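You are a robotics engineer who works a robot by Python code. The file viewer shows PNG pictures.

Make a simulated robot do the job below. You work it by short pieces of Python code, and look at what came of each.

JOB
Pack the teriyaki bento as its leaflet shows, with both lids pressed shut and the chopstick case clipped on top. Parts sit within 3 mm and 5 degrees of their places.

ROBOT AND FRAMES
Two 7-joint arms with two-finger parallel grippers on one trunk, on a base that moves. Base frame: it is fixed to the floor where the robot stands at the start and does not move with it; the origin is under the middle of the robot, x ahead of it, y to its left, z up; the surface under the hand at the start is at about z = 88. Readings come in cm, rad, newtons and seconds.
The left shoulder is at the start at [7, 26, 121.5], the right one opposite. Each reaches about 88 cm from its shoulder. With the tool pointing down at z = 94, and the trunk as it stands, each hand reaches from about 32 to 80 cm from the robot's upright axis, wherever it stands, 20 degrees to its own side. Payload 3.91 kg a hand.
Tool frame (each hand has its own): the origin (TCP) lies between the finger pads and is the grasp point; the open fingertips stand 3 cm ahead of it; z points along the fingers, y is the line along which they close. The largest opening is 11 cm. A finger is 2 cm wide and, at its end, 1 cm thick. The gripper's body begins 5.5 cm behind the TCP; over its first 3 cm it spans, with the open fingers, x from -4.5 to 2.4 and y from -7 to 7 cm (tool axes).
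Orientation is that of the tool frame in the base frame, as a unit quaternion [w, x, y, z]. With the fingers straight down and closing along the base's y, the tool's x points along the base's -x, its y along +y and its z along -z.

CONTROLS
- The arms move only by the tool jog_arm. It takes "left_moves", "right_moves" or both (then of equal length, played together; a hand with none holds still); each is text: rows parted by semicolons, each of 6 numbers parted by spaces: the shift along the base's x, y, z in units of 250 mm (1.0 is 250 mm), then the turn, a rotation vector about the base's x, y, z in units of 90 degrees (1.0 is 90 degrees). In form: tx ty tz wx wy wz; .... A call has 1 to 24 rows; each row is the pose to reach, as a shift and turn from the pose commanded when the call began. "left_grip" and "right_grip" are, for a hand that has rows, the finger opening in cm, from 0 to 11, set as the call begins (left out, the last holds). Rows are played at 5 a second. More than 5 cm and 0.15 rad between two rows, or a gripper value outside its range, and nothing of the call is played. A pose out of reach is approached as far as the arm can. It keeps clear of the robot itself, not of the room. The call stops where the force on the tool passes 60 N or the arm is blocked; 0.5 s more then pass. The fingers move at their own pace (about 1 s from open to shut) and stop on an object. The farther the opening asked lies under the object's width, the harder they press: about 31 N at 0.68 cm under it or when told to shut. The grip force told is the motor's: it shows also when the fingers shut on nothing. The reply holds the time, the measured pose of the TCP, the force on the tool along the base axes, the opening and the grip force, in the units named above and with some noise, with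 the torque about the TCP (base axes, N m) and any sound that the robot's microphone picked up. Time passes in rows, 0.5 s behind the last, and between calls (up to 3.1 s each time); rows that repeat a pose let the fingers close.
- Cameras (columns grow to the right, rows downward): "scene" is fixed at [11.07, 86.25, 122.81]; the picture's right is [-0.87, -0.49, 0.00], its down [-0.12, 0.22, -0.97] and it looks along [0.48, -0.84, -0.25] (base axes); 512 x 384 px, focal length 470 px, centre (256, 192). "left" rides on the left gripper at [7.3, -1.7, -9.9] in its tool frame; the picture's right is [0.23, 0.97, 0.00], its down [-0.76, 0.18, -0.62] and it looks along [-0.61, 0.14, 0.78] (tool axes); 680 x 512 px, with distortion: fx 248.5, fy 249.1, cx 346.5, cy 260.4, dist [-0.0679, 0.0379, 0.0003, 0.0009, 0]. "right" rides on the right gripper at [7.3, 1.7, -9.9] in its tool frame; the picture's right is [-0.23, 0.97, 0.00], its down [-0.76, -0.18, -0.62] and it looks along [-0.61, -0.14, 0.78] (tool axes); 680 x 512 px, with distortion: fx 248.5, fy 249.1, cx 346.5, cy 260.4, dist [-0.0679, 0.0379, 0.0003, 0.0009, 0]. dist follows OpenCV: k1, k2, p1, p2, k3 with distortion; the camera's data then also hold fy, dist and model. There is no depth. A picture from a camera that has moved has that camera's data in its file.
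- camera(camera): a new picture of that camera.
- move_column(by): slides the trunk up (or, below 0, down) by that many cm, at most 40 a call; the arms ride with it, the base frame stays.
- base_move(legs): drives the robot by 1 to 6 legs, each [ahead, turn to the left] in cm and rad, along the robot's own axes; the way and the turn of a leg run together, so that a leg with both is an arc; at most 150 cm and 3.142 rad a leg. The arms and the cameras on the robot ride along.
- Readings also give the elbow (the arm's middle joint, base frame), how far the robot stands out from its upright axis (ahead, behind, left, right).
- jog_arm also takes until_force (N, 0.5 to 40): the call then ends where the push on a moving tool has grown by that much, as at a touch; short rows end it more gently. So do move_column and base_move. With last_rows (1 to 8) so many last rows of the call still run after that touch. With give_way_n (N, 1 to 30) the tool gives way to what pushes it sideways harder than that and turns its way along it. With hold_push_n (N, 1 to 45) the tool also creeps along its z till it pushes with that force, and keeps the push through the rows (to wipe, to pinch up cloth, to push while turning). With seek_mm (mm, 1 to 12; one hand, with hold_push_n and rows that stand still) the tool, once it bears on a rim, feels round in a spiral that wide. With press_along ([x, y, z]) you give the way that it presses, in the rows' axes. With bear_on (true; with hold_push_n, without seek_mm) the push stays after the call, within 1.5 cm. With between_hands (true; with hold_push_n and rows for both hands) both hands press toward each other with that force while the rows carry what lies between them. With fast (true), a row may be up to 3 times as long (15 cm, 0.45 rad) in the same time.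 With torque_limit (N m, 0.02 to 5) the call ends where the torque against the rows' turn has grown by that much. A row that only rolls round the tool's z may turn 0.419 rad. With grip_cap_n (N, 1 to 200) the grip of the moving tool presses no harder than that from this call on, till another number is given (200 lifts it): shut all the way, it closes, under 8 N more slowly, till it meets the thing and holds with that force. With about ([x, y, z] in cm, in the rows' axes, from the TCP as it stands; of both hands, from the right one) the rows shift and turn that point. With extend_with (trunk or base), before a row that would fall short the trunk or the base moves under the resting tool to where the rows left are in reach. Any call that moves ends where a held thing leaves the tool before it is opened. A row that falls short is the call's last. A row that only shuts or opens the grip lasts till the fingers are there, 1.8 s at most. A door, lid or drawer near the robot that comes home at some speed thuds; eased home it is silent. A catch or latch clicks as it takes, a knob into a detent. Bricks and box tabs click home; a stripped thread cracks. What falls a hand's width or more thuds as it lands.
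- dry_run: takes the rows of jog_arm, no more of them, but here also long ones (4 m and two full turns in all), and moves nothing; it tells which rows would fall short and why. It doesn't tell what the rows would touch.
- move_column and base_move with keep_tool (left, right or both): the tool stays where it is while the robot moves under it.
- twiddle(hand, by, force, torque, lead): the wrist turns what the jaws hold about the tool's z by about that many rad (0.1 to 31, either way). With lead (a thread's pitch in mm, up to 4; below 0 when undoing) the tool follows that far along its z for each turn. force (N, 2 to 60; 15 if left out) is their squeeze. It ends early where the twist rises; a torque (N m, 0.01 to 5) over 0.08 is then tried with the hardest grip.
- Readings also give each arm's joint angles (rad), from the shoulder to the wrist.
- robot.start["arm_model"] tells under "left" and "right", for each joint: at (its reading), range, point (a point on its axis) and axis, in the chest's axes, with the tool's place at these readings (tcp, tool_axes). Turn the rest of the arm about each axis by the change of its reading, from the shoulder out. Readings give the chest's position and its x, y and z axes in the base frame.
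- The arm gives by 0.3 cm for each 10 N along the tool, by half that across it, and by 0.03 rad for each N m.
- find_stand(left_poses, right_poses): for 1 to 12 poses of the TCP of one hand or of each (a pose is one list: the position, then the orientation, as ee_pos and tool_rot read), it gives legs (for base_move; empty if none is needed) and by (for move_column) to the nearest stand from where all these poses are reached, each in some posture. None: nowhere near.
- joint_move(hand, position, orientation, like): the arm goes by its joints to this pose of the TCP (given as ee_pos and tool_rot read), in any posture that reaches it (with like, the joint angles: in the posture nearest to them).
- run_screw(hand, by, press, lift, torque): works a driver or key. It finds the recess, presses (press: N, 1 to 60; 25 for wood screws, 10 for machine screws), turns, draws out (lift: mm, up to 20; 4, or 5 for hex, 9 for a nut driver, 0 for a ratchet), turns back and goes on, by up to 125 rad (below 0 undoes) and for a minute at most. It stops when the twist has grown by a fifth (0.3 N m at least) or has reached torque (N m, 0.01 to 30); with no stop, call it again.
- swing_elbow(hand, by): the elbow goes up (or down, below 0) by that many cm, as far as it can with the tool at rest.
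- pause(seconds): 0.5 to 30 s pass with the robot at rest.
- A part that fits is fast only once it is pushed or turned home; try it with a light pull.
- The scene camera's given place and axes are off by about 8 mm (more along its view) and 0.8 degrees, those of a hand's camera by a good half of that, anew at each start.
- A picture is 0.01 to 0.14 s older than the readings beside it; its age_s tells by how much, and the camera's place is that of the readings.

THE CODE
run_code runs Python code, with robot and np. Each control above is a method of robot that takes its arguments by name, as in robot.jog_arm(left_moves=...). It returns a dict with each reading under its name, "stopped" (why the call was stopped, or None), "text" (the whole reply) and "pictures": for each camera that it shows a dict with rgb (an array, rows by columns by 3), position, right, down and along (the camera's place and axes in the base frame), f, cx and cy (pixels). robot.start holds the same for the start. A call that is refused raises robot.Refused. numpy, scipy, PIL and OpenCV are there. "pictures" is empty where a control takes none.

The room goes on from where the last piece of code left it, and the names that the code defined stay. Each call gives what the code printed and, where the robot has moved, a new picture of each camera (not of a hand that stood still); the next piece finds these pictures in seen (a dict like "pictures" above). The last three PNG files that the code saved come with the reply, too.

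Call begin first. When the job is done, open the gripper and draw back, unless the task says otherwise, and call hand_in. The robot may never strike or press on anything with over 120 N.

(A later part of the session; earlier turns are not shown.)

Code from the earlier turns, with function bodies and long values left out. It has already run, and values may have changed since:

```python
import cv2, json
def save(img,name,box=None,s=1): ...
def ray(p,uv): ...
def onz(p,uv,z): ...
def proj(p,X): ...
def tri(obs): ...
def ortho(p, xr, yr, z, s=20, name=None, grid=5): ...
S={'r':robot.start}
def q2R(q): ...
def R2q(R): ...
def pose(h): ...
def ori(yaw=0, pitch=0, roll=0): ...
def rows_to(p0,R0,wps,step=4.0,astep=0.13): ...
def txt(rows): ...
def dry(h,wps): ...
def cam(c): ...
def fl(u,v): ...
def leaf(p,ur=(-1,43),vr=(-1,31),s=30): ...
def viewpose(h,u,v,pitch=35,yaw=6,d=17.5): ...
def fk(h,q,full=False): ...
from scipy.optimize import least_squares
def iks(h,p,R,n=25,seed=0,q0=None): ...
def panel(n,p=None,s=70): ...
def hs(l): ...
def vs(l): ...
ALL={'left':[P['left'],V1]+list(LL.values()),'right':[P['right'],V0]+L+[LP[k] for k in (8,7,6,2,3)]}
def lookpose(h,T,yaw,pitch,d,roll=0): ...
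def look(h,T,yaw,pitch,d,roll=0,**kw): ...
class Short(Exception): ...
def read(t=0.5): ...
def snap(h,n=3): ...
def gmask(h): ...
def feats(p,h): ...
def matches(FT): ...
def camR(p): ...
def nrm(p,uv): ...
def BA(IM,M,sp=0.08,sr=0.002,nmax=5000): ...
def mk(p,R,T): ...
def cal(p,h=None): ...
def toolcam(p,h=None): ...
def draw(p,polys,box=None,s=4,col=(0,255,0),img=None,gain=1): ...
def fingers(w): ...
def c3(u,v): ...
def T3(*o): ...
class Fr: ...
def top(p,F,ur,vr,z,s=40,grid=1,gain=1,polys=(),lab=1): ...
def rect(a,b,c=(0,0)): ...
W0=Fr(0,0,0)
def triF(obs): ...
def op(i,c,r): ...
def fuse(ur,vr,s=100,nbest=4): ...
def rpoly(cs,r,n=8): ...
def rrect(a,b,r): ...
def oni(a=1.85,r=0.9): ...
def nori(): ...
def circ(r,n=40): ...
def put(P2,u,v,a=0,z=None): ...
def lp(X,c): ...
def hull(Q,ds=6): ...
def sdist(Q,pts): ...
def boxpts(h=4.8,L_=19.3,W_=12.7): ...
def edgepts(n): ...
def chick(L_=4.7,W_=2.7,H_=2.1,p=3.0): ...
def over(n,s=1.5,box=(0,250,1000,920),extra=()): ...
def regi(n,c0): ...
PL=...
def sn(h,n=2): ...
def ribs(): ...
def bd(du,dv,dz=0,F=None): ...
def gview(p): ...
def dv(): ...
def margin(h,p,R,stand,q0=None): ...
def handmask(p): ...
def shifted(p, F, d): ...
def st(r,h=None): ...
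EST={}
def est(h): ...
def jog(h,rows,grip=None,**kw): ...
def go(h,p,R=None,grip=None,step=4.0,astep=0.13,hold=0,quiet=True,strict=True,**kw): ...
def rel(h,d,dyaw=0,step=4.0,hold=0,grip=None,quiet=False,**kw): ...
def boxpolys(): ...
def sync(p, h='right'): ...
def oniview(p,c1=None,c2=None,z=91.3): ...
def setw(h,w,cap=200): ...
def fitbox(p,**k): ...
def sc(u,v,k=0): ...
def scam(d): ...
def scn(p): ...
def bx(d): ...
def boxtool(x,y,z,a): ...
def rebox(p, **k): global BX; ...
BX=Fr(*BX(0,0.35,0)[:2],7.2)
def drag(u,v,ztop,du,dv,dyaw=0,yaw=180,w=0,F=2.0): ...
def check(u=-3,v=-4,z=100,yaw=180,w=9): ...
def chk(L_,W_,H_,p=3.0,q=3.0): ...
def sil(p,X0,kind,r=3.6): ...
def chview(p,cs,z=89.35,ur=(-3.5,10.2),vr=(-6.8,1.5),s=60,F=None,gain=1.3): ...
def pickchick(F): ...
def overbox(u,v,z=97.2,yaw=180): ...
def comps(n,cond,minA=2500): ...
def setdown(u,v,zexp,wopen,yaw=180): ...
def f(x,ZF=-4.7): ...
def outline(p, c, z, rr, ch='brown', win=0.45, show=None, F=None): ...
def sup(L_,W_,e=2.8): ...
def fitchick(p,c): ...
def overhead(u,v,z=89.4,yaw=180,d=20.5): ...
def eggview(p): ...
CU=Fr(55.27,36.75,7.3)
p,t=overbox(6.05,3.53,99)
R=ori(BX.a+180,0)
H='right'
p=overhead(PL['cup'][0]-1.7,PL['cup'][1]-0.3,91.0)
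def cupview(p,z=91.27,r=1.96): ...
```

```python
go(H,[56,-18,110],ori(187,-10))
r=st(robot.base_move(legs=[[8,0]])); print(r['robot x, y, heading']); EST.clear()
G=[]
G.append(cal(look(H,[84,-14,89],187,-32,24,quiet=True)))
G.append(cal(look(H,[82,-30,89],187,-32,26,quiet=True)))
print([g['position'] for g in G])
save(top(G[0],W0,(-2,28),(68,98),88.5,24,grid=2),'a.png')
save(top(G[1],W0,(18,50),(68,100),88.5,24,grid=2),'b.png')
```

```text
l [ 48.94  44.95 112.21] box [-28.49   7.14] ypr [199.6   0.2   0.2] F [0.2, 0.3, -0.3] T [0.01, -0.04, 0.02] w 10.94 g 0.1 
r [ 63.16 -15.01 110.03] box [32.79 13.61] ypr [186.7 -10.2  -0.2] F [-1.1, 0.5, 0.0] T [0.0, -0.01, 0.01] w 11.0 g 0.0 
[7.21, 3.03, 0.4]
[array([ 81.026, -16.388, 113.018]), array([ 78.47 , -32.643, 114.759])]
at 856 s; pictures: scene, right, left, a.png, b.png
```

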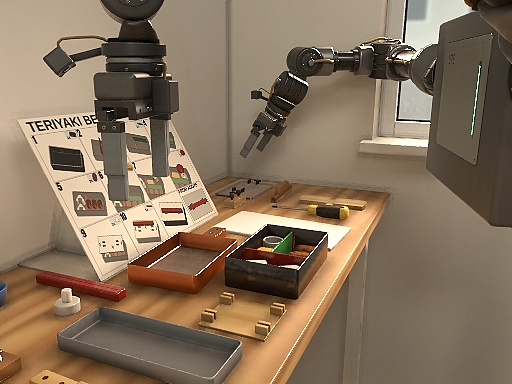

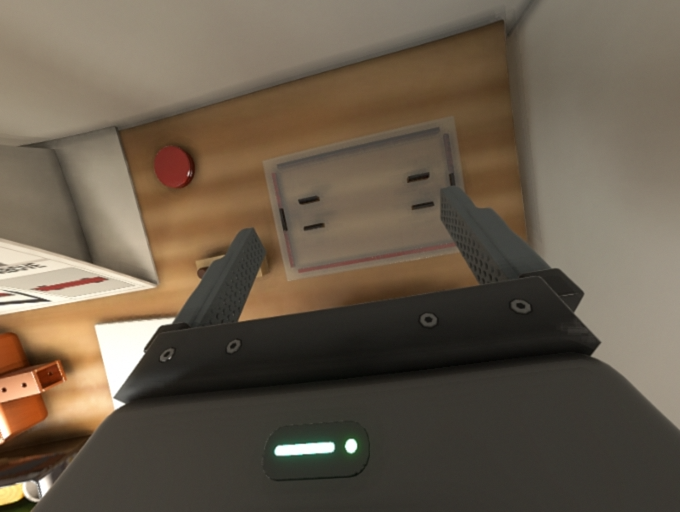

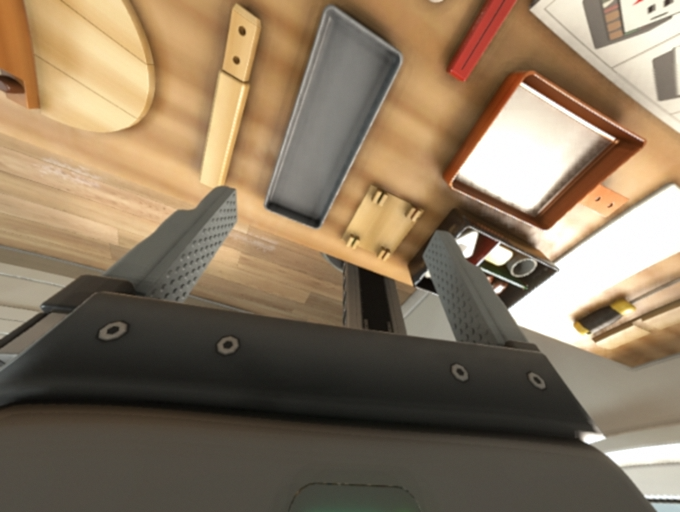

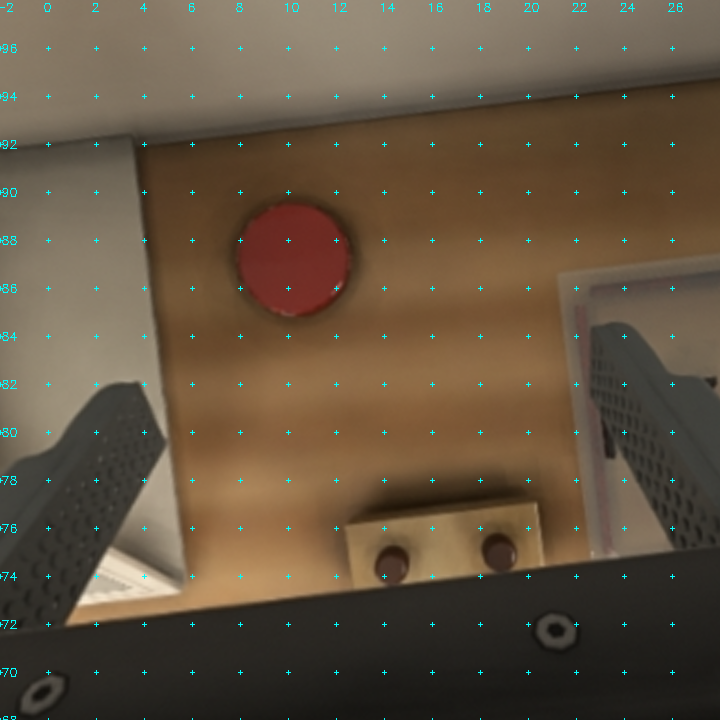

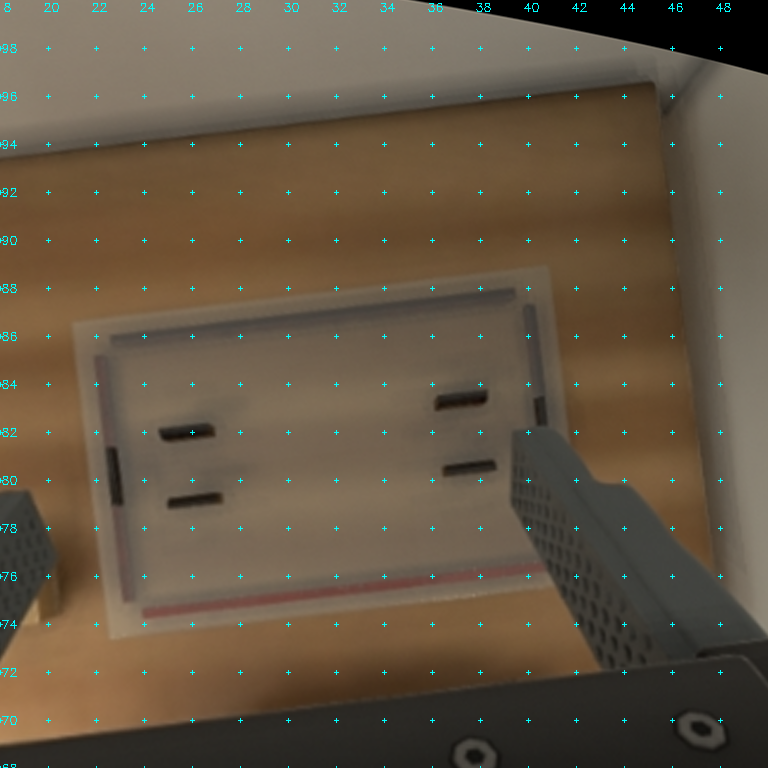

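```python
CAP=Fr(87.07,-10.33,7)
Rd=ori(225,-30)
def lowtip(R):
    c=[R.apply([x_,0,3]) for x_ in(-1,1)]; return min(c,key=lambda a:a[2])
off=lowtip(Rd); print(off)
setw(H,0,15)
go(H,np.array([83,-15,99.])-off,Rd)
tgt=CAP(0,0,91.0)-off
for k,pt in dict(cam=[9.5,1.7,-10],b1=[2.4,7,-5.5],b2=[2.4,-7,-5.5],b3=[-4.5,7,-5.5],b4=[-4.5,-7,-5.5]).items(): print(k,tgt-[0,0,2]+Rd.apply(pt))
go(H,tgt,Rd,step=1.5,until_force=5,quiet=False)
p=sn(H); save(top(p,CAP,(-5,5),(-5,7),89.0,40,polys=[circ(2.3)]),'a.png')
```

```text
[ 0.448  0.448 -3.098]
cam [ 90.106  -9.698 105.508]
b1 [ 91.097 -16.203  98.061]
b2 [81.197 -6.303 98.061]
b3 [ 86.871 -20.428  94.611]
b4 [ 76.972 -10.529  94.611]
r [ 86.77 -10.86  93.93] box [31.68 37.56] ypr [225.1 -29.9   0.3] F [0.0, -0.1, 0.2] T [-0.02, -0.01, -0.02] w 0.0 g 18.4
at 869 s; pictures: scene, right, a.png
```

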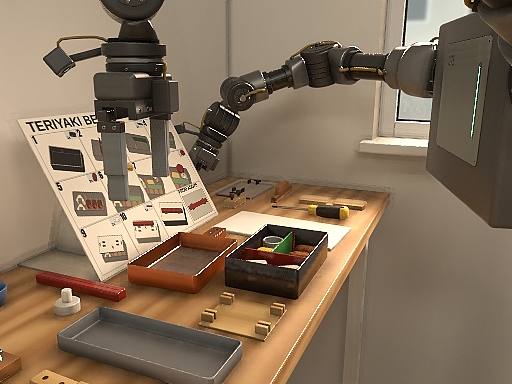

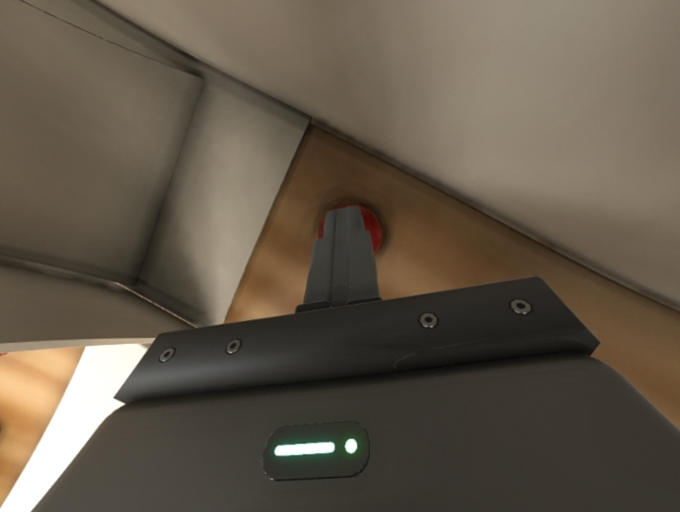

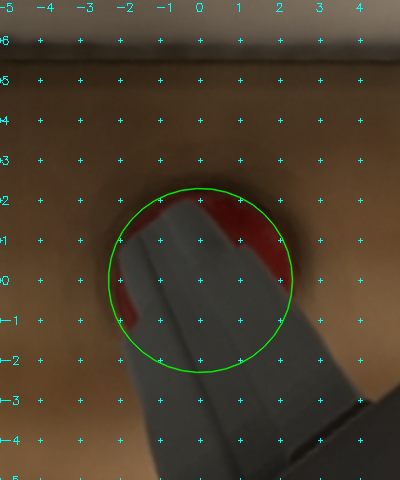

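```python
rel(H,[0,0,-2.5],step=0.11,until_force=2.0)
print('top z',pose(H)[0][2]+off[2])
rows=[np.zeros(6)]*3+[np.r_[np.array([-5.3,-4.5,0])*i/19/25,0,0,0] for i in range(1,20)]; rows+=[rows[-1]]*2
st(jog(H,rows,hold_push_n=2.0),H)
rel(H,[0,0,1.2],step=0.3,quiet=True); rel(H,[-1,-1,6],step=1.5,quiet=True)
CAP=Fr(81.77,-14.83,7)
go(H,CAP(0,0,100),ori(150,-10),grip=6.2,grip_cap_n=200)
go(H,CAP(-2,0,96),ori(97,0),hold=2)
p=sn(H); print(CAP.inv(p['position'])); save(top(p,CAP,(-4,4),(-4,4),89.0,60,gain=1.5,polys=[circ(2.3)]),'a.png')
```

```text
r [ 86.92 -10.74  91.97] box [31.58 37.72] ypr [225.  -30.1  -0.3] F [-0.4, 0.6, 1.3] T [0.04, 0.02, 0.0] w 0.0 g 17.7 | STOP stopped in row 21 (right hand): the force on the tool changed by as mu
top z 88.87192378864668
r [ 81.66 -14.96  91.96] box [35.1  31.97] ypr [224.9 -30.4  -0.1] F [-0.3, 2.7, 7.3] T [0.1, -0.07, -0.03] w 0.0 g 17.6 
[  5.56   -1.613 105.894]
at 887 s; pictures: scene, right, a.png
```

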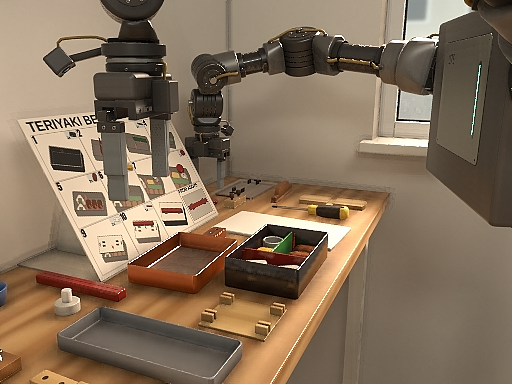

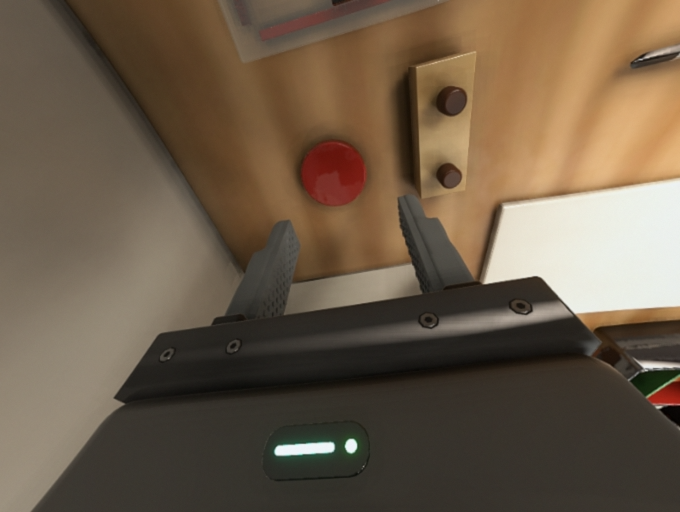

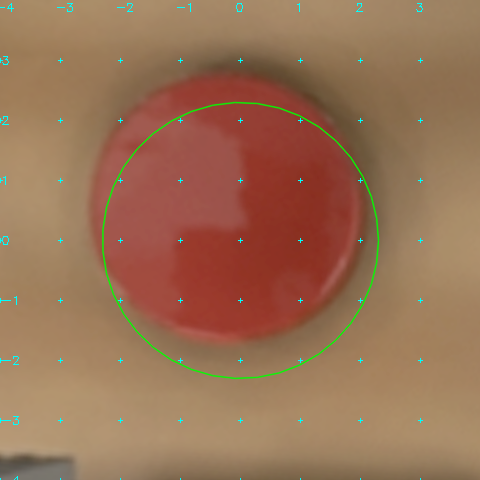

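```python
CAP=Fr(*CAP(-0.36,0.56,0)[:2],7)
go(H,CAP(0,0,94),ori(97,0),hold=2,grip=5.8)
p=sn(H); im=top(p,CAP,(-3.5,3.5),(-3.5,3.5),88.87,60,gain=1.5,polys=[circ(2.24)])
go(H,CAP(0,0,91.37),ori(97,0),step=0.4,until_force=3,quiet=False); assert not S['r']['stopped']
rel(H,[0,0,0],grip=0,hold=9,grip_cap_n=8)
rel(H,[0,0,8],step=1.0)
go(H,[70,-12,102],ori(120,0),step=3)
go(H,[56,4,102],ori(187,0),step=3)
p,t=overbox(5.85,3.53,98)
save(hs([im,top(p,BX,(2.5,10),(0,7),t[2]-2.5,60,gain=1.5,polys=[put(circ(2.24),t[0],t[1])])]),'a.png')
```

```text
r [ 82.42 -14.62  91.2 ] box [34.86 32.76] ypr [97.1  0.2  0.1] F [0.5, 0.0, -0.6] T [0.03, 0.02, -0.01] w 5.82 g 0.2 
r [ 82.31 -14.5   91.21] box [34.72 32.67] ypr [97.3 -0.1 -0.1] F [-0.3, 1.1, 0.3] T [0.01, 0.04, -0.01] w 4.5 g 4.9 
r [ 82.4  -14.42  99.19] box [34.66 32.77] ypr [97.1 -0.  -0.2] F [-0.8, -0.3, -0.1] T [-0.01, -0.03, -0.01] w 4.5 g 5.2 
fit [ 0.21 -0.1  -0.01 -0.08] {'L': (22, -0.0), 'R': (3, 0.2), 'r': (9, -0.25), 'g': (1, -0.02)} tcp [ 6.2   3.55 97.86] yaw 179.8
at 903 s; pictures: scene, right, a.png
```

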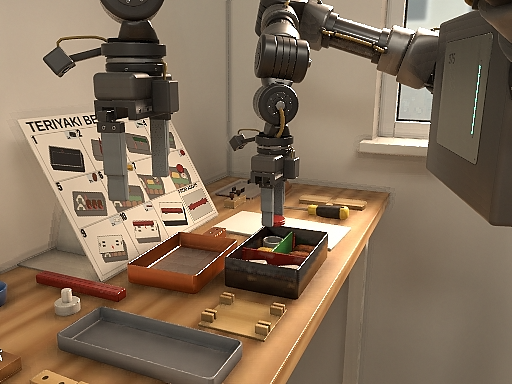

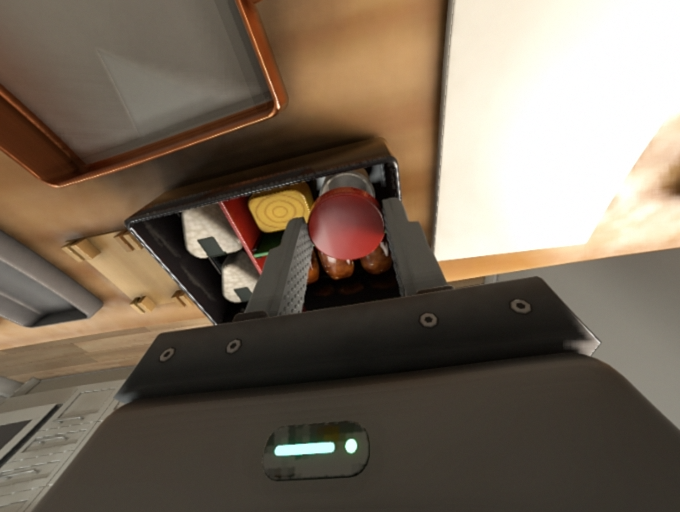

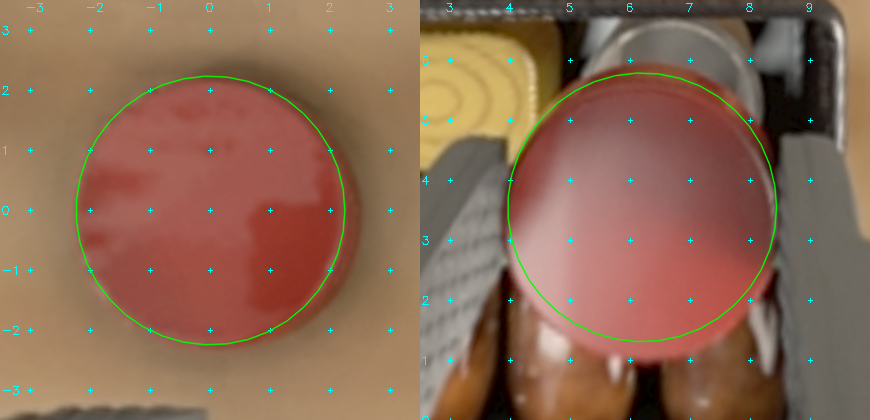

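```python
go(H,BX(5.7,3.4,99),ori(BX.a+270,0))
go(H,BX(5.7,3.4,99),ori(BX.a+360,0),hold=2)
EST[H]=pose(H)
p=fitbox(sn(H)); sync(p); t=BX.inv(p['tp'])
go(H,BX(5.7,3.4,97),ori(BX.a+360,0),hold=2,step=0.7)
p=fitbox(sn(H)); sync(p); t=BX.inv(p['tp'])
save(hs([top(p,BX,(-3.5,10.5),(-7,7),92.96,36,gain=1.5,polys=boxpolys()),top(p,BX,(2.5,10.5),(0,7),91.27,72,gain=1.5,polys=[put(circ(1.98),6.08,3.53)])]),'a.png')
```

```text
fit [-0.04  0.15  0.    0.08] {'L': (16, 0.15), 'R': (18, -0.02), 'N': (4, -0.01), 'F': (12, 0.02), 'r': (21, -0.05), 'g': (26, -0.01)} tcp [ 5.5   3.58 98.81] yaw 0.2
fit [-0.04  0.07 -0.01  0.16] {'L': (13, 0.22), 'R': (16, -0.01), 'N': (3, -0.0), 'F': (14, 0.05), 'r': (20, -0.03), 'g': (26, -0.02)} tcp [ 5.66  3.38 97.07] yaw 0.3
at 912 s; pictures: scene, right, a.png
```

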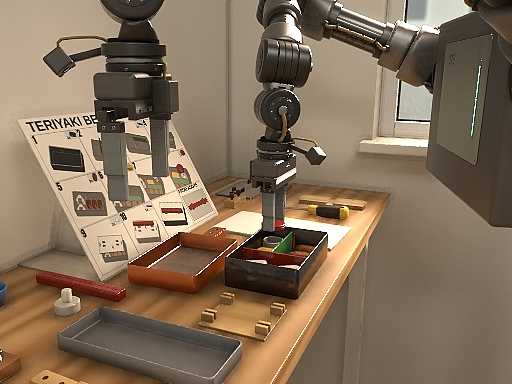

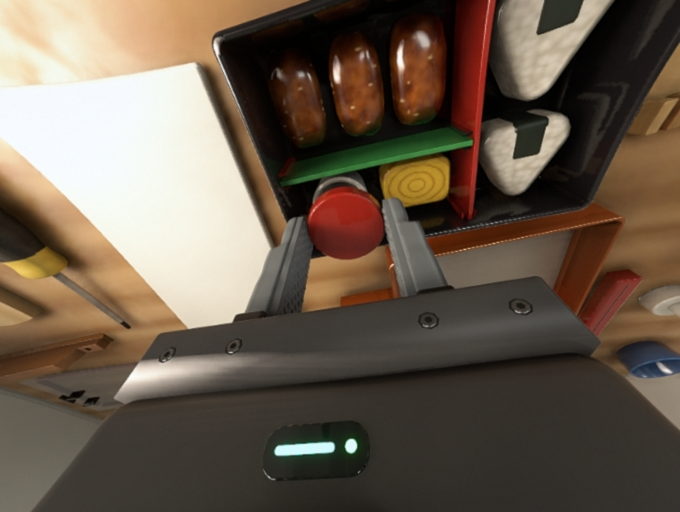

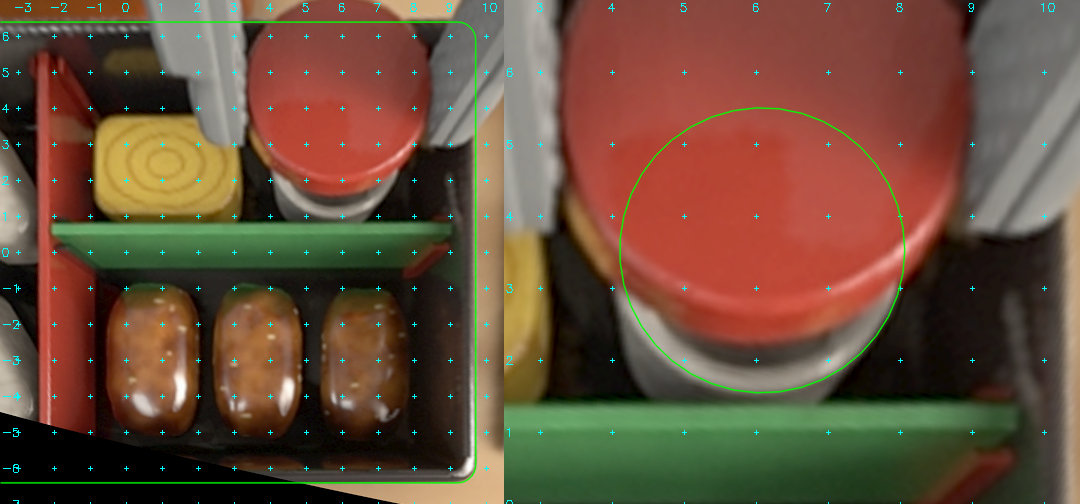

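```python
R=ori(BX.a+360,0)
go(H,BX(5.8,3.38,97),R,hold=1)
go(H,BX(5.8,3.38,95.1),R,step=0.15,until_force=2.5,quiet=False); assert not S['r']['stopped']
p=fitbox(sn(H)); sync(p)
go(H,BX(6.03,3.38,95.1),R,step=0.05,hold=2,quiet=False)
p=fitbox(sn(H,3)); t=BX.inv(p['tp'])
save(hs([top(p,BX,(2.5,10.5),(0,7),z,66,gain=1.5,polys=[put(circ(r_),6.06,3.53)]) for z,r_ in ((91.27,1.98),(t[2]-2.37,2.26))]),'a.png')
```

```text
r [49.68 10.38 95.26] box [5.89 3.48] ypr [ 6.8 -0.4 -0.3] F [0.0, 0.2, -0.2] T [0.02, 0.01, 0.03] w 4.5 g 4.8 
fit [-0.02  0.05 -0.03  0.11] {'L': (6, 0.3), 'R': (15, 0.0), 'N': (1, 0.03), 'F': (19, 0.07), 'r': (19, 0.0), 'g': (26, -0.03)} tcp [ 5.85  3.46 95.12] yaw 359.7
r [49.5  10.27 95.11] box [5.98 3.28] ypr [7.3 0.2 0.1] F [-0.1, 0.7, 1.0] T [-0.03, -0.03, 0.0] w 4.47 g 4.2 
fit [-0.04  0.12 -0.01  0.21] {'L': (6, 0.27), 'R': (15, -0.0), 'F': (18, 0.05), 'r': (19, -0.02), 'g': (25, -0.03)} tcp [ 5.95  3.37 95.01] yaw 0.2
at 919 s; pictures: scene, right, a.png
```

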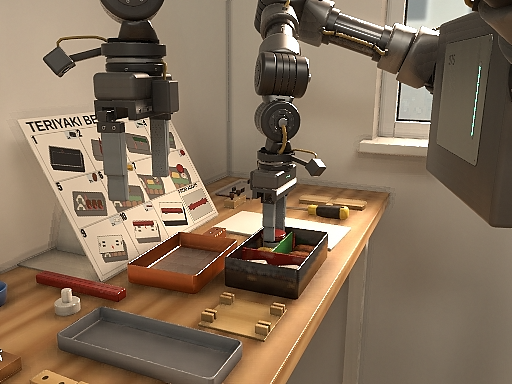

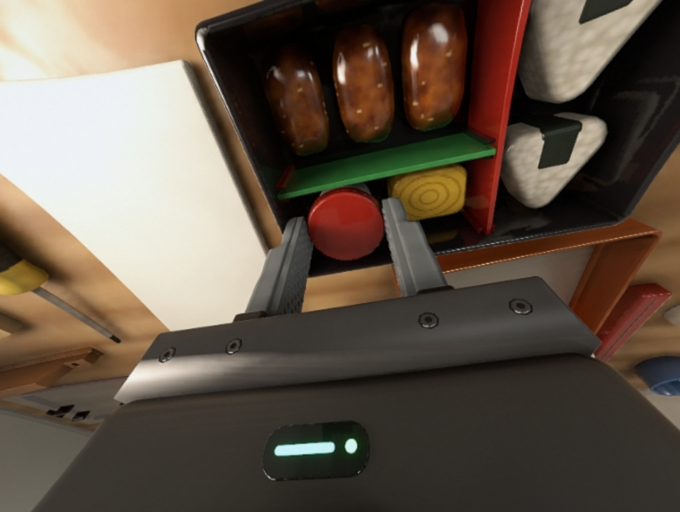

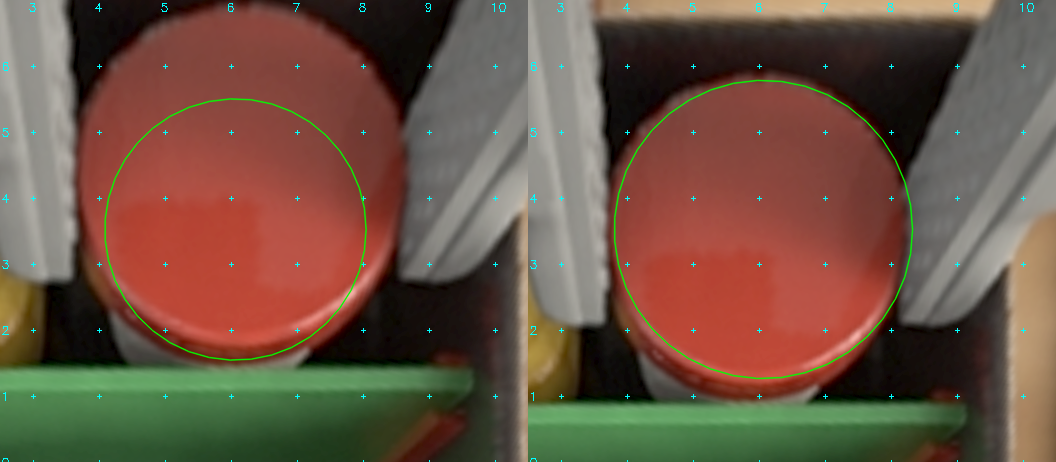

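```python
rel(H,bd(0.06,-0.05,0),hold=2)
rel(H,[0,0,-1.4],step=0.06,until_force=3)
st(read(1.0),H)
```

```text
r [49.33  9.97 95.17] box [6.25 3.08] ypr [7.3 0.2 0.1] F [-0.5, 0.0, 0.8] T [0.0, 0.0, -0.03] w 4.47 g 4.9 
r [49.37 10.16 94.08] box [6.07 3.14] ypr [7.3 0.2 0.1] F [-0.6, -0.3, 0.7] T [-0.01, -0.04, -0.04] w 4.51 g 5.0 | STOP stopped in row 23 (right hand): the force on the tool changed by as mu
r [49.38 10.16 94.08] box [6.07 3.15] ypr [7.3 0.2 0.1] F [-0.4, 0.1, 0.1] T [0.01, 0.04, 0.03] w 4.51 g 5.5
at 926 s; pictures: scene, right
```

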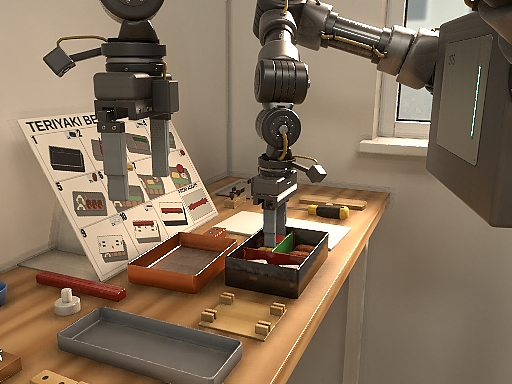

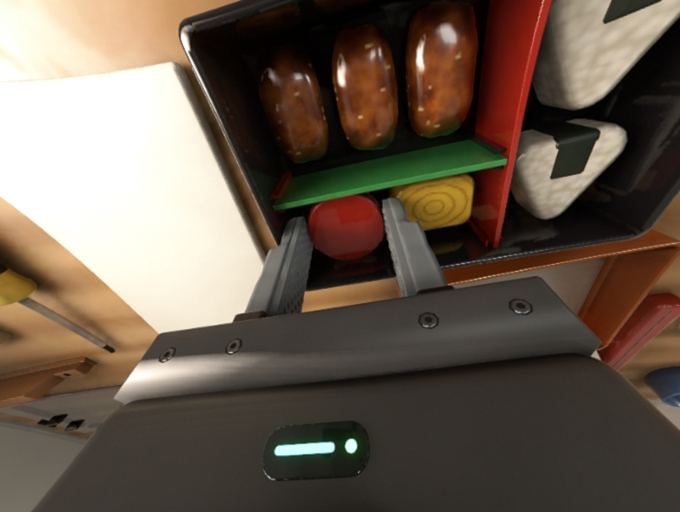

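```python
rel(H,bd(-0.1,0,0),grip=4.75,hold=6)
rel(H,[0,0,0.9],step=0.08,hold=3)
assert S['r'][H+'_contact_force'][2]>-1.8
rel(H,bd(-0.2,0,0),hold=1,quiet=True)
rel(H,[0,0,4.2],step=0.6,quiet=True)
go(H,BX(4,2,100),ori(BX.a+270,0)); go(H,BX(4,1,100),ori(BX.a+180,0),grip=11,grip_cap_n=200)
p=overhead(PL['cup'][0]-1.7,PL['cup'][1]-0.3,91.0)
save(cupview(p,91.7,2.26),'a.png')
```

```text
r [49.4  10.21 94.06] box [6.02 3.18] ypr [7.3 0.2 0.1] F [-0.7, -0.2, 0.4] T [-0.02, -0.01, 0.0] w 4.8 g 0.1 
  >> heard: snap
r [49.3  10.21 94.91] box [6.01 3.08] ypr [7.3 0.2 0.1] F [0.2, 0.7, -0.8] T [-0.04, 0.01, 0.03] w 4.8 g 0.0 
fit [-0.21  0.05 -0.01  0.22] {'L': (11, 0.1), 'R': (22, -0.0), 'F': (21, -0.0), 'r': (15, -0.05), 'g': (26, 0.0)} tcp [ 4.43  0.76 99.26] yaw 180.6
at 942 s; pictures: scene, right, a.png
```

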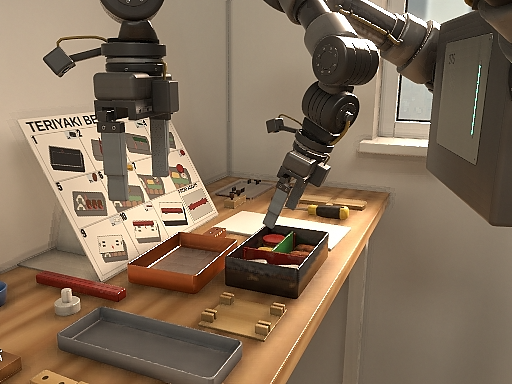

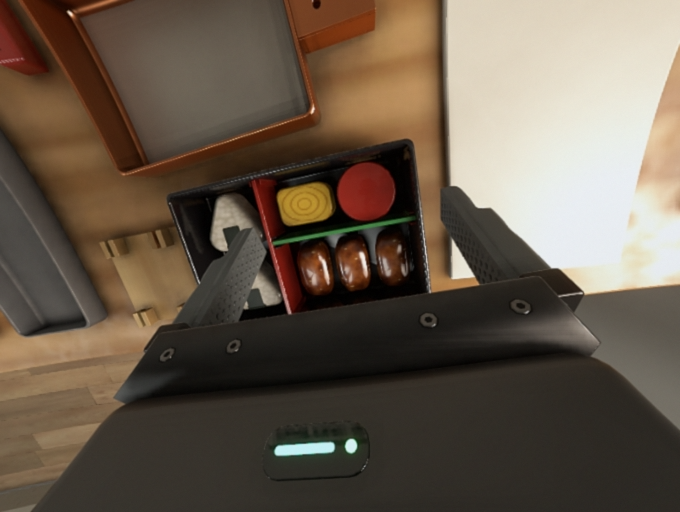

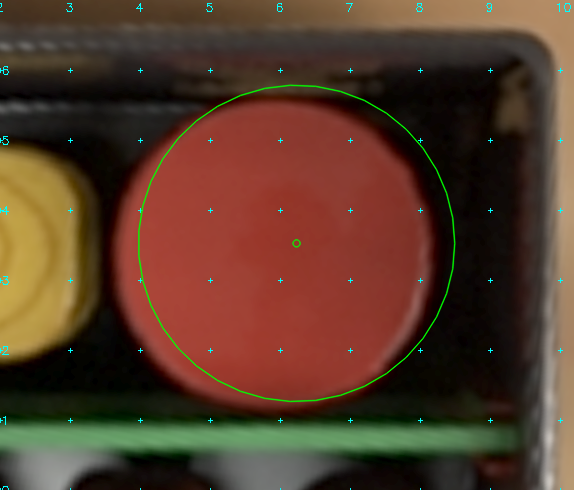

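```python
print(rebox(cal(ALL['right'][-1])),BX)
go(H,BX(5.9,3.4,99.5),ori(BX.a+180,0))
drag(5.9,3.38,91.65,0.33,0.15,yaw=90)
go(H,BX(6.2,3.53,95.3),ori(BX.a+90,0),step=1,hold=1)
rel(H,[0,0,-1.2],step=0.06,until_force=2.0)
for i in range(4): rel(H,[0,0,-0.17],hold=2)
```

```text
[-0.214  0.053 -0.006  0.224] Fr(45.457,15.560,7.09)
r [49.39 10.3  94.68] box [5.71 3.25] ypr [97.1  0.1  0.1] F [0.5, -0.5, 0.5] T [0.01, -0.01, -0.01] w 0.0 g 18.1 | STOP stopped in row 12 (right hand): the force on the tool changed by as mu
r [49.63  9.86 94.68] box [6.17 3.44] ypr [97.1  0.1  0.1] F [-0.2, 0.8, 1.6] T [0.0, -0.01, -0.04] w 0.0 g 17.8 
r [49.72  9.78 94.83] box [6.26 3.52] ypr [97.1  0.1  0.1] F [-0.3, 0.2, 0.6] T [-0.01, 0.01, -0.01] w 0.0 g 18.5 | STOP stopped in row 13 (right hand): the force on the tool changed by as mu
r [49.73  9.78 94.82] box [6.26 3.53] ypr [97.1  0.1  0.1] F [-0.1, -0.2, 2.2] T [-0.07, -0.02, 0.01] w 0.0 g 18.4 
r [49.72  9.79 94.79] box [6.25 3.52] ypr [97.1  0.1 -0.1] F [1.4, 0.8, 8.1] T [-0.05, 0.0, -0.01] w 0.0 g 17.7 
r [49.72  9.81 94.78] box [6.23 3.52] ypr [97.1  0.1 -0.1] F [0.9, -0.9, 10.4] T [-0.07, -0.01, -0.03] w 0.0 g 18.1 
r [49.79  9.88 94.7 ] box [6.17 3.6 ] ypr [97.1  0.2 -0.1] F [-0.9, -0.3, 15.3] T [-0.05, 0.01, -0.02] w 0.0 g 18.5
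at 970 s; pictures: scene, right
```

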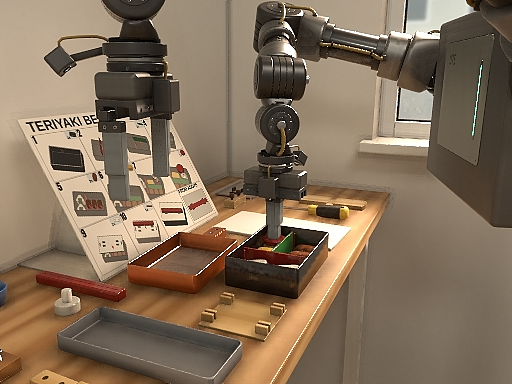

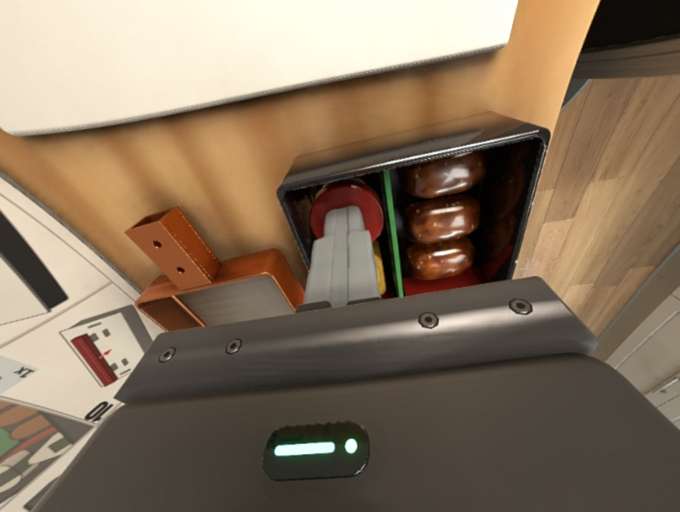

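```python
for i in range(3): rel(H,[0,0,-0.18],hold=3)
rel(H,[0,0,1.0],step=0.2,hold=2)
rel(H,[0,0,4.5],step=1.0,quiet=True)
```

```text
r [49.78  9.91 94.69] box [6.14 3.59] ypr [97.1  0.2 -0.1] F [0.3, -1.0, 18.1] T [-0.04, -0.02, 0.01] w 0.0 g 17.8 
r [49.75  9.9  94.68] box [6.15 3.56] ypr [97.2  0.3 -0.2] F [-0.5, -0.2, 22.9] T [-0.09, 0.05, 0.0] w 0.0 g 18.6 
r [49.6  10.   94.57] box [6.03 3.42] ypr [97.2  0.4 -0.3] F [1.7, -0.1, 27.8] T [-0.05, -0.05, -0.01] w 0.0 g 18.2 
r [49.72 10.02 94.77] box [6.02 3.55] ypr [97.1  0.4  0.1] F [0.2, -0.4, 3.9] T [0.01, 0.06, -0.01] w 0.0 g 18.1
at 976 s; pictures: scene, right
```

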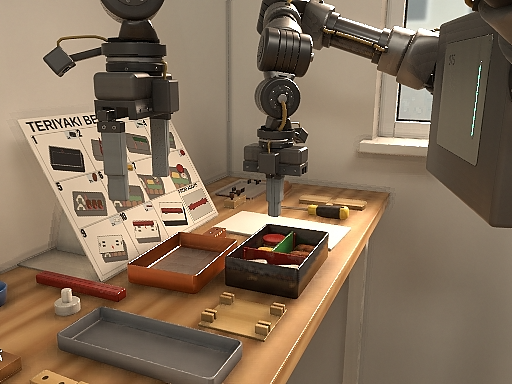

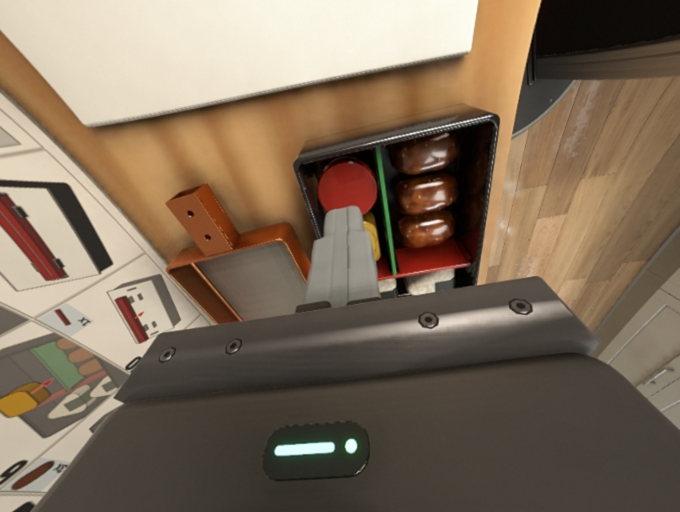

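```python
def fitcirc(p,c,z,r,ch='red',win=0.5):
    Q=outline(p,(c[0],c[1],0),z,circ(r)[:-1],ch,win)
    s=least_squares(lambda x:(np.linalg.norm(Q-x[:2],axis=1)-x[2])/0.04,[c[0],c[1],r],loss='cauchy'); return s.x
def capnow():
    go(H,BX(4,1,100),ori(BX.a+180,0),grip=11,grip_cap_n=200)
    p=overhead(PL['cup'][0]-1.7,PL['cup'][1]-0.3,91.0); c=fitcirc(p,(6.1,3.5),91.68,2.26); print('cap',c); return p,c
p,c=capnow()
go(H,BX(c[0],c[1],99.5),ori(BX.a+180,0))
drag(c[0],c[1],91.7,5.8-c[0],3.53-c[1],yaw=90)
p,c=capnow()
go(H,BX(c[0],c[1],100),ori(BX.a+270,0),grip=4.8); R=ori(BX.a+360,0)
go(H,BX(c[0],c[1]-0.1,97),R,hold=2)
p=fitbox(sn(H)); sync(p)
go(H,BX(c[0],c[1]-0.1,96.6),R,hold=2)
p=fitbox(sn(H)); sync(p)
go(H,BX(c[0],c[1]-0.1,94.1),R,step=0.12,until_force=2.5,quiet=False)
```

```text
fit [-0.01 -0.06 -0.01 -0.03] {'L': (11, 0.18), 'R': (22, 0.0), 'F': (23, 0.02), 'r': (15, -0.03), 'g': (26, 0.0)} tcp [ 4.62  0.74 99.22] yaw 179.9
cap [6.154 3.441 2.244]
r [49.52  9.79 94.66] box [6.23 3.32] ypr [97.1 -0.1  0.1] F [-0.8, 0.3, 1.6] T [0.0, 0.01, 0.02] w 0.02 g 6.7 | STOP stopped in row 12 (right hand): the force on the tool changed by as mu
r [49.49 10.29 94.69] box [5.73 3.35] ypr [97.1 -0.1  0.1] F [-0.5, -0.2, 1.0] T [-0.01, 0.01, -0.01] w 0.02 g 6.6 
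fit [-0.03 -0.02 -0.   -0.  ] {'L': (11, 0.1), 'R': (22, 0.0), 'F': (23, 0.0), 'r': (15, -0.07), 'g': (26, -0.0)} tcp [ 4.72  0.69 99.24] yaw 179.9
cap [5.849 3.499 2.251]
fit [-0.06  0.04  0.    0.2 ] {'L': (12, 0.16), 'R': (16, -0.03), 'N': (2, 0.0), 'F': (19, 0.03), 'r': (20, -0.05), 'g': (26, -0.03)} tcp [ 5.79  3.45 96.82] yaw 0.1
fit [-0.08  0.02 -0.04  0.17] {'L': (11, 0.25), 'R': (16, -0.0), 'N': (2, 0.05), 'F': (18, 0.08), 'r': (20, 0.0), 'g': (26, -0.03)} tcp [ 5.83  3.33 96.54] yaw 0.1
r [49.45 10.08 96.25] box [5.93 3.29] ypr [7.  0.4 0.1] F [0.1, 0.1, 1.0] T [0.01, -0.02, 0.0] w 4.73 g 0.2 | STOP stopped in row 7 (right hand): the force on the tool changed by as muc
at 1019 s; pictures: scene, right
```

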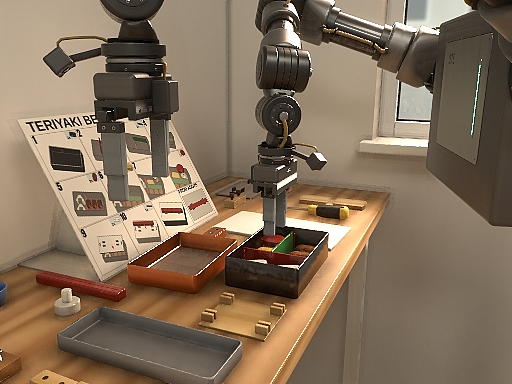

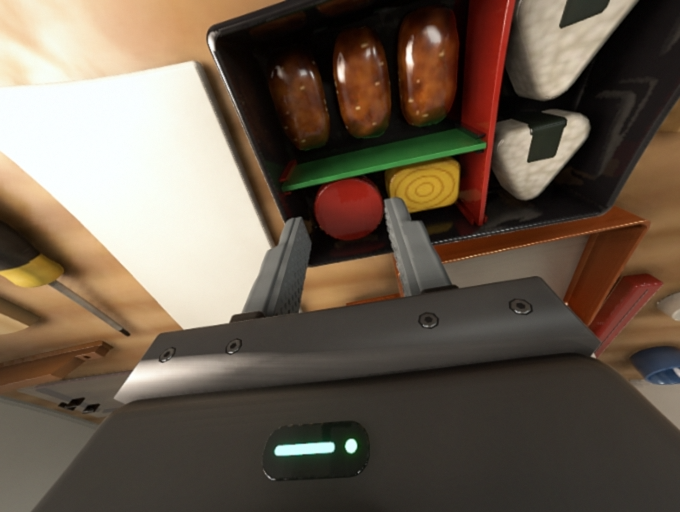

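```python
rel(H,[0,0,0.3],hold=1,quiet=True)
rel(H,bd(-0.25,0,0),hold=2,quiet=True)
rel(H,[0,0,-1.3],step=0.1,until_force=2.5); assert not S['r']['stopped']
rel(H,bd(0.2,0,0),step=0.04,hold=2)
p=fitbox(sn(H))
rel(H,[0,0,-1.1],step=0.08,until_force=2.5)
```

```text
r [49.51 10.36 95.37] box [5.66 3.38] ypr [7.  0.4 0.1] F [0.9, -0.5, -0.1] T [-0.02, 0.01, -0.01] w 4.73 g 0.1 
r [49.5  10.13 95.17] box [5.89 3.34] ypr [7.  0.4 0.1] F [0.7, 0.3, 0.2] T [0.01, 0.0, 0.0] w 4.73 g 0.1 
fit [-0.03  0.08  0.02  0.3 ] {'L': (7, 0.18), 'R': (15, -0.03), 'F': (18, 0.03), 'r': (19, -0.05), 'g': (26, -0.02)} tcp [ 5.8   3.42 95.02] yaw 0.2
r [49.56 10.28 94.2 ] box [5.75 3.42] ypr [7.  0.4 0.1] F [0.5, -0.6, -0.2] T [0.04, -0.03, 0.03] w 4.73 g 0.0
at 1028 s; pictures: scene, right
```

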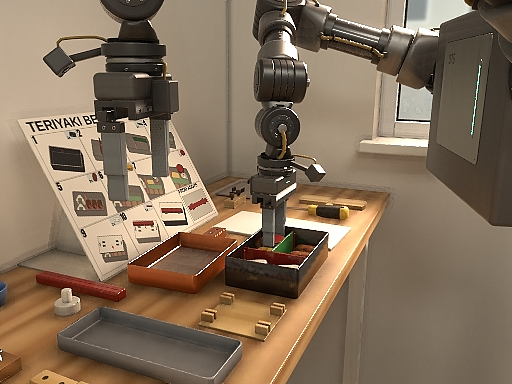

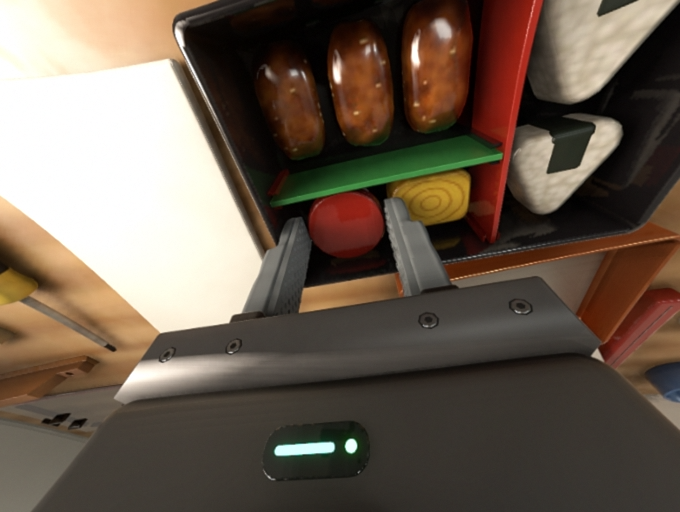

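```python
rel(H,[0,0,0],grip=0,hold=8,grip_cap_n=6)
rel(H,bd(-0.08,0,0.4),step=0.1,quiet=True)
rel(H,[0,0,5.0],step=0.4,hold=3)
assert S['r'][H+'_contact_force'][2]>-2.2
s1=scn(cam('scene')); p=sn(H)
l=cam('left')
save(hs([cv2.resize(s1['rgb'][195:265,240:310],None,fx=7,fy=7,interpolation=cv2.INTER_CUBIC),cv2.resize(p['rgb'][150:273,285:408],None,fx=4,fy=4,interpolation=cv2.INTER_CUBIC)]),'a.png')
```

```text
r [49.51 10.27 94.19] box [5.75 3.37] ypr [7.  0.2 0.1] F [-1.0, 0.3, 0.5] T [-0.01, 0.01, -0.04] w 4.49 g 6.3 
r [49.58 10.26 99.42] box [5.77 3.44] ypr [7.  0.2 0.1] F [-0.5, 0.7, -0.3] T [-0.01, -0.01, 0.02] w 4.49 g 6.3
at 1037 s; pictures: scene, right, a.png
```

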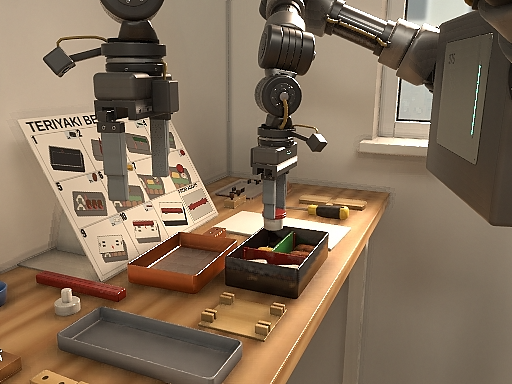

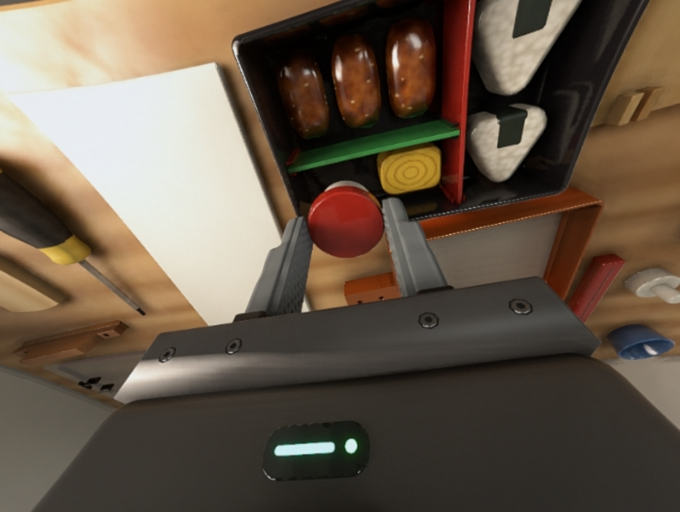

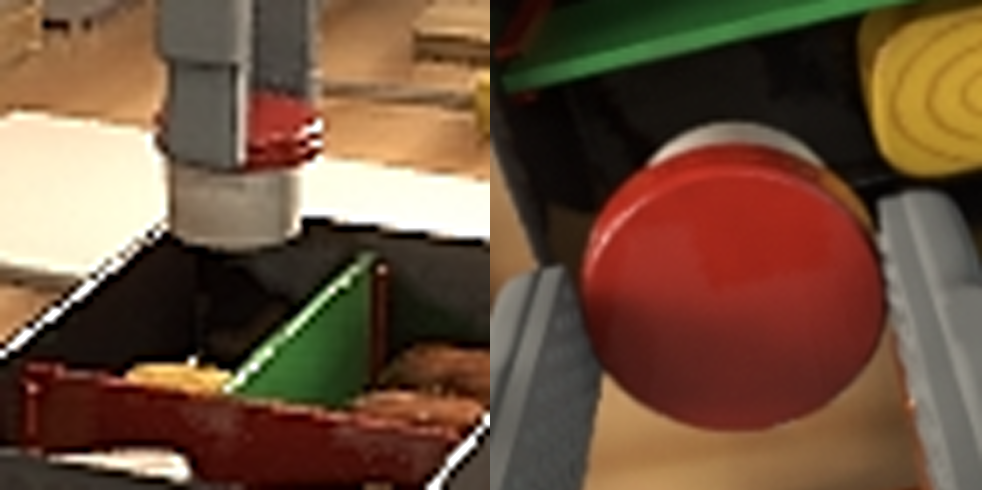

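```python
rel(H,[0,0,-3.0],step=0.25,until_force=2.5); assert not S['r']['stopped']
rel(H,[0,0,-2.8],step=0.12,until_force=2.5)
rel(H,[0,0,0],grip=4.75,hold=6)
rel(H,[0,0,0.9],step=0.08,hold=3)
assert S['r'][H+'_contact_force'][2]>-1.8
rel(H,bd(-0.2,0,0),hold=1,quiet=True)
rel(H,[0,0,4.2],step=0.6,quiet=True)
go(H,BX(4,2,100),ori(BX.a+270,0))
p,c=capnow()
go(H,BX(c[0],c[1],99.5),ori(BX.a+180,0))
drag(c[0],c[1],91.7,6.25-c[0],3.54-c[1],yaw=90)
p,c=capnow(); im1=cupview(p,91.68,2.25)
p=overhead(-1.7,-0.3,90.5,d=23)
save(hs([im1,top(p,BX,(-10,10),(-6.6,6.6),90.85,37.2,gain=1.5,polys=[put(rrect(4.5,3.2,0.9),*PL['egg'])])]),'a.png')
```

```text
r [49.48 10.2  96.68] box [5.82 3.33] ypr [7.  0.2 0.1] F [0.2, 0.0, -0.6] T [0.02, -0.02, -0.02] w 4.49 g 6.4 
r [49.54 10.33 94.26] box [5.69 3.41] ypr [7.  0.2 0.1] F [-0.1, 0.4, 1.0] T [-0.04, 0.0, 0.01] w 4.49 g 6.5 | STOP stopped in row 23 (right hand): the force on the tool changed by as mu
r [49.51 10.31 94.21] box [5.71 3.37] ypr [6.9 0.2 0.1] F [-0.2, 0.3, -0.5] T [0.0, -0.01, -0.04] w 4.73 g 0.1 
r [49.35 10.33 95.07] box [5.67 3.22] ypr [7.  0.2 0.1] F [-0.1, 0.1, -0.4] T [-0.02, 0.03, -0.01] w 4.73 g 0.0 
fit [-0.35 -0.16 -0.02  0.39] {'L': (11, 0.25), 'R': (23, -0.0), 'F': (25, 0.03), 'r': (16, -0.0), 'g': (26, 0.02)} tcp [ 4.44  0.49 99.34] yaw 180.5
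cap [5.609 3.517 2.221]
r [49.58 10.49 94.7 ] box [5.54 3.47] ypr [96.8 -0.1 -0.2] F [-0.3, -0.4, 1.0] T [-0.02, 0.02, 0.03] w 0.0 g 23.3 | STOP stopped in row 12 (right hand): the force on the tool changed by as mu
r [49.65  9.84 94.73] box [6.19 3.45] ypr [96.8 -0.1 -0.2] F [0.1, 0.2, 0.8] T [0.0, 0.02, 0.01] w 0.0 g 23.5 
fit [-0.42 -0.11 -0.    0.31] {'L': (11, 0.23), 'R': (22, -0.0), 'F': (23, 0.0), 'r': (16, -0.02), 'g': (26, -0.0)} tcp [ 4.29  0.68 99.27] yaw 180.4
cap [5.973 3.473 2.253]
fit [-0.37 -0.17 -0.05  0.33] {'L': (14, 0.1), 'R': (10, 0.02), 'N': (21, 0.03), 'F': (26, 0.01), 'r': (22, -0.02), 'g': (25, 0.02)} tcp [ -1.74  -2.7  101.28] yaw 180.4
at 1093 s; pictures: scene, right, a.png
```

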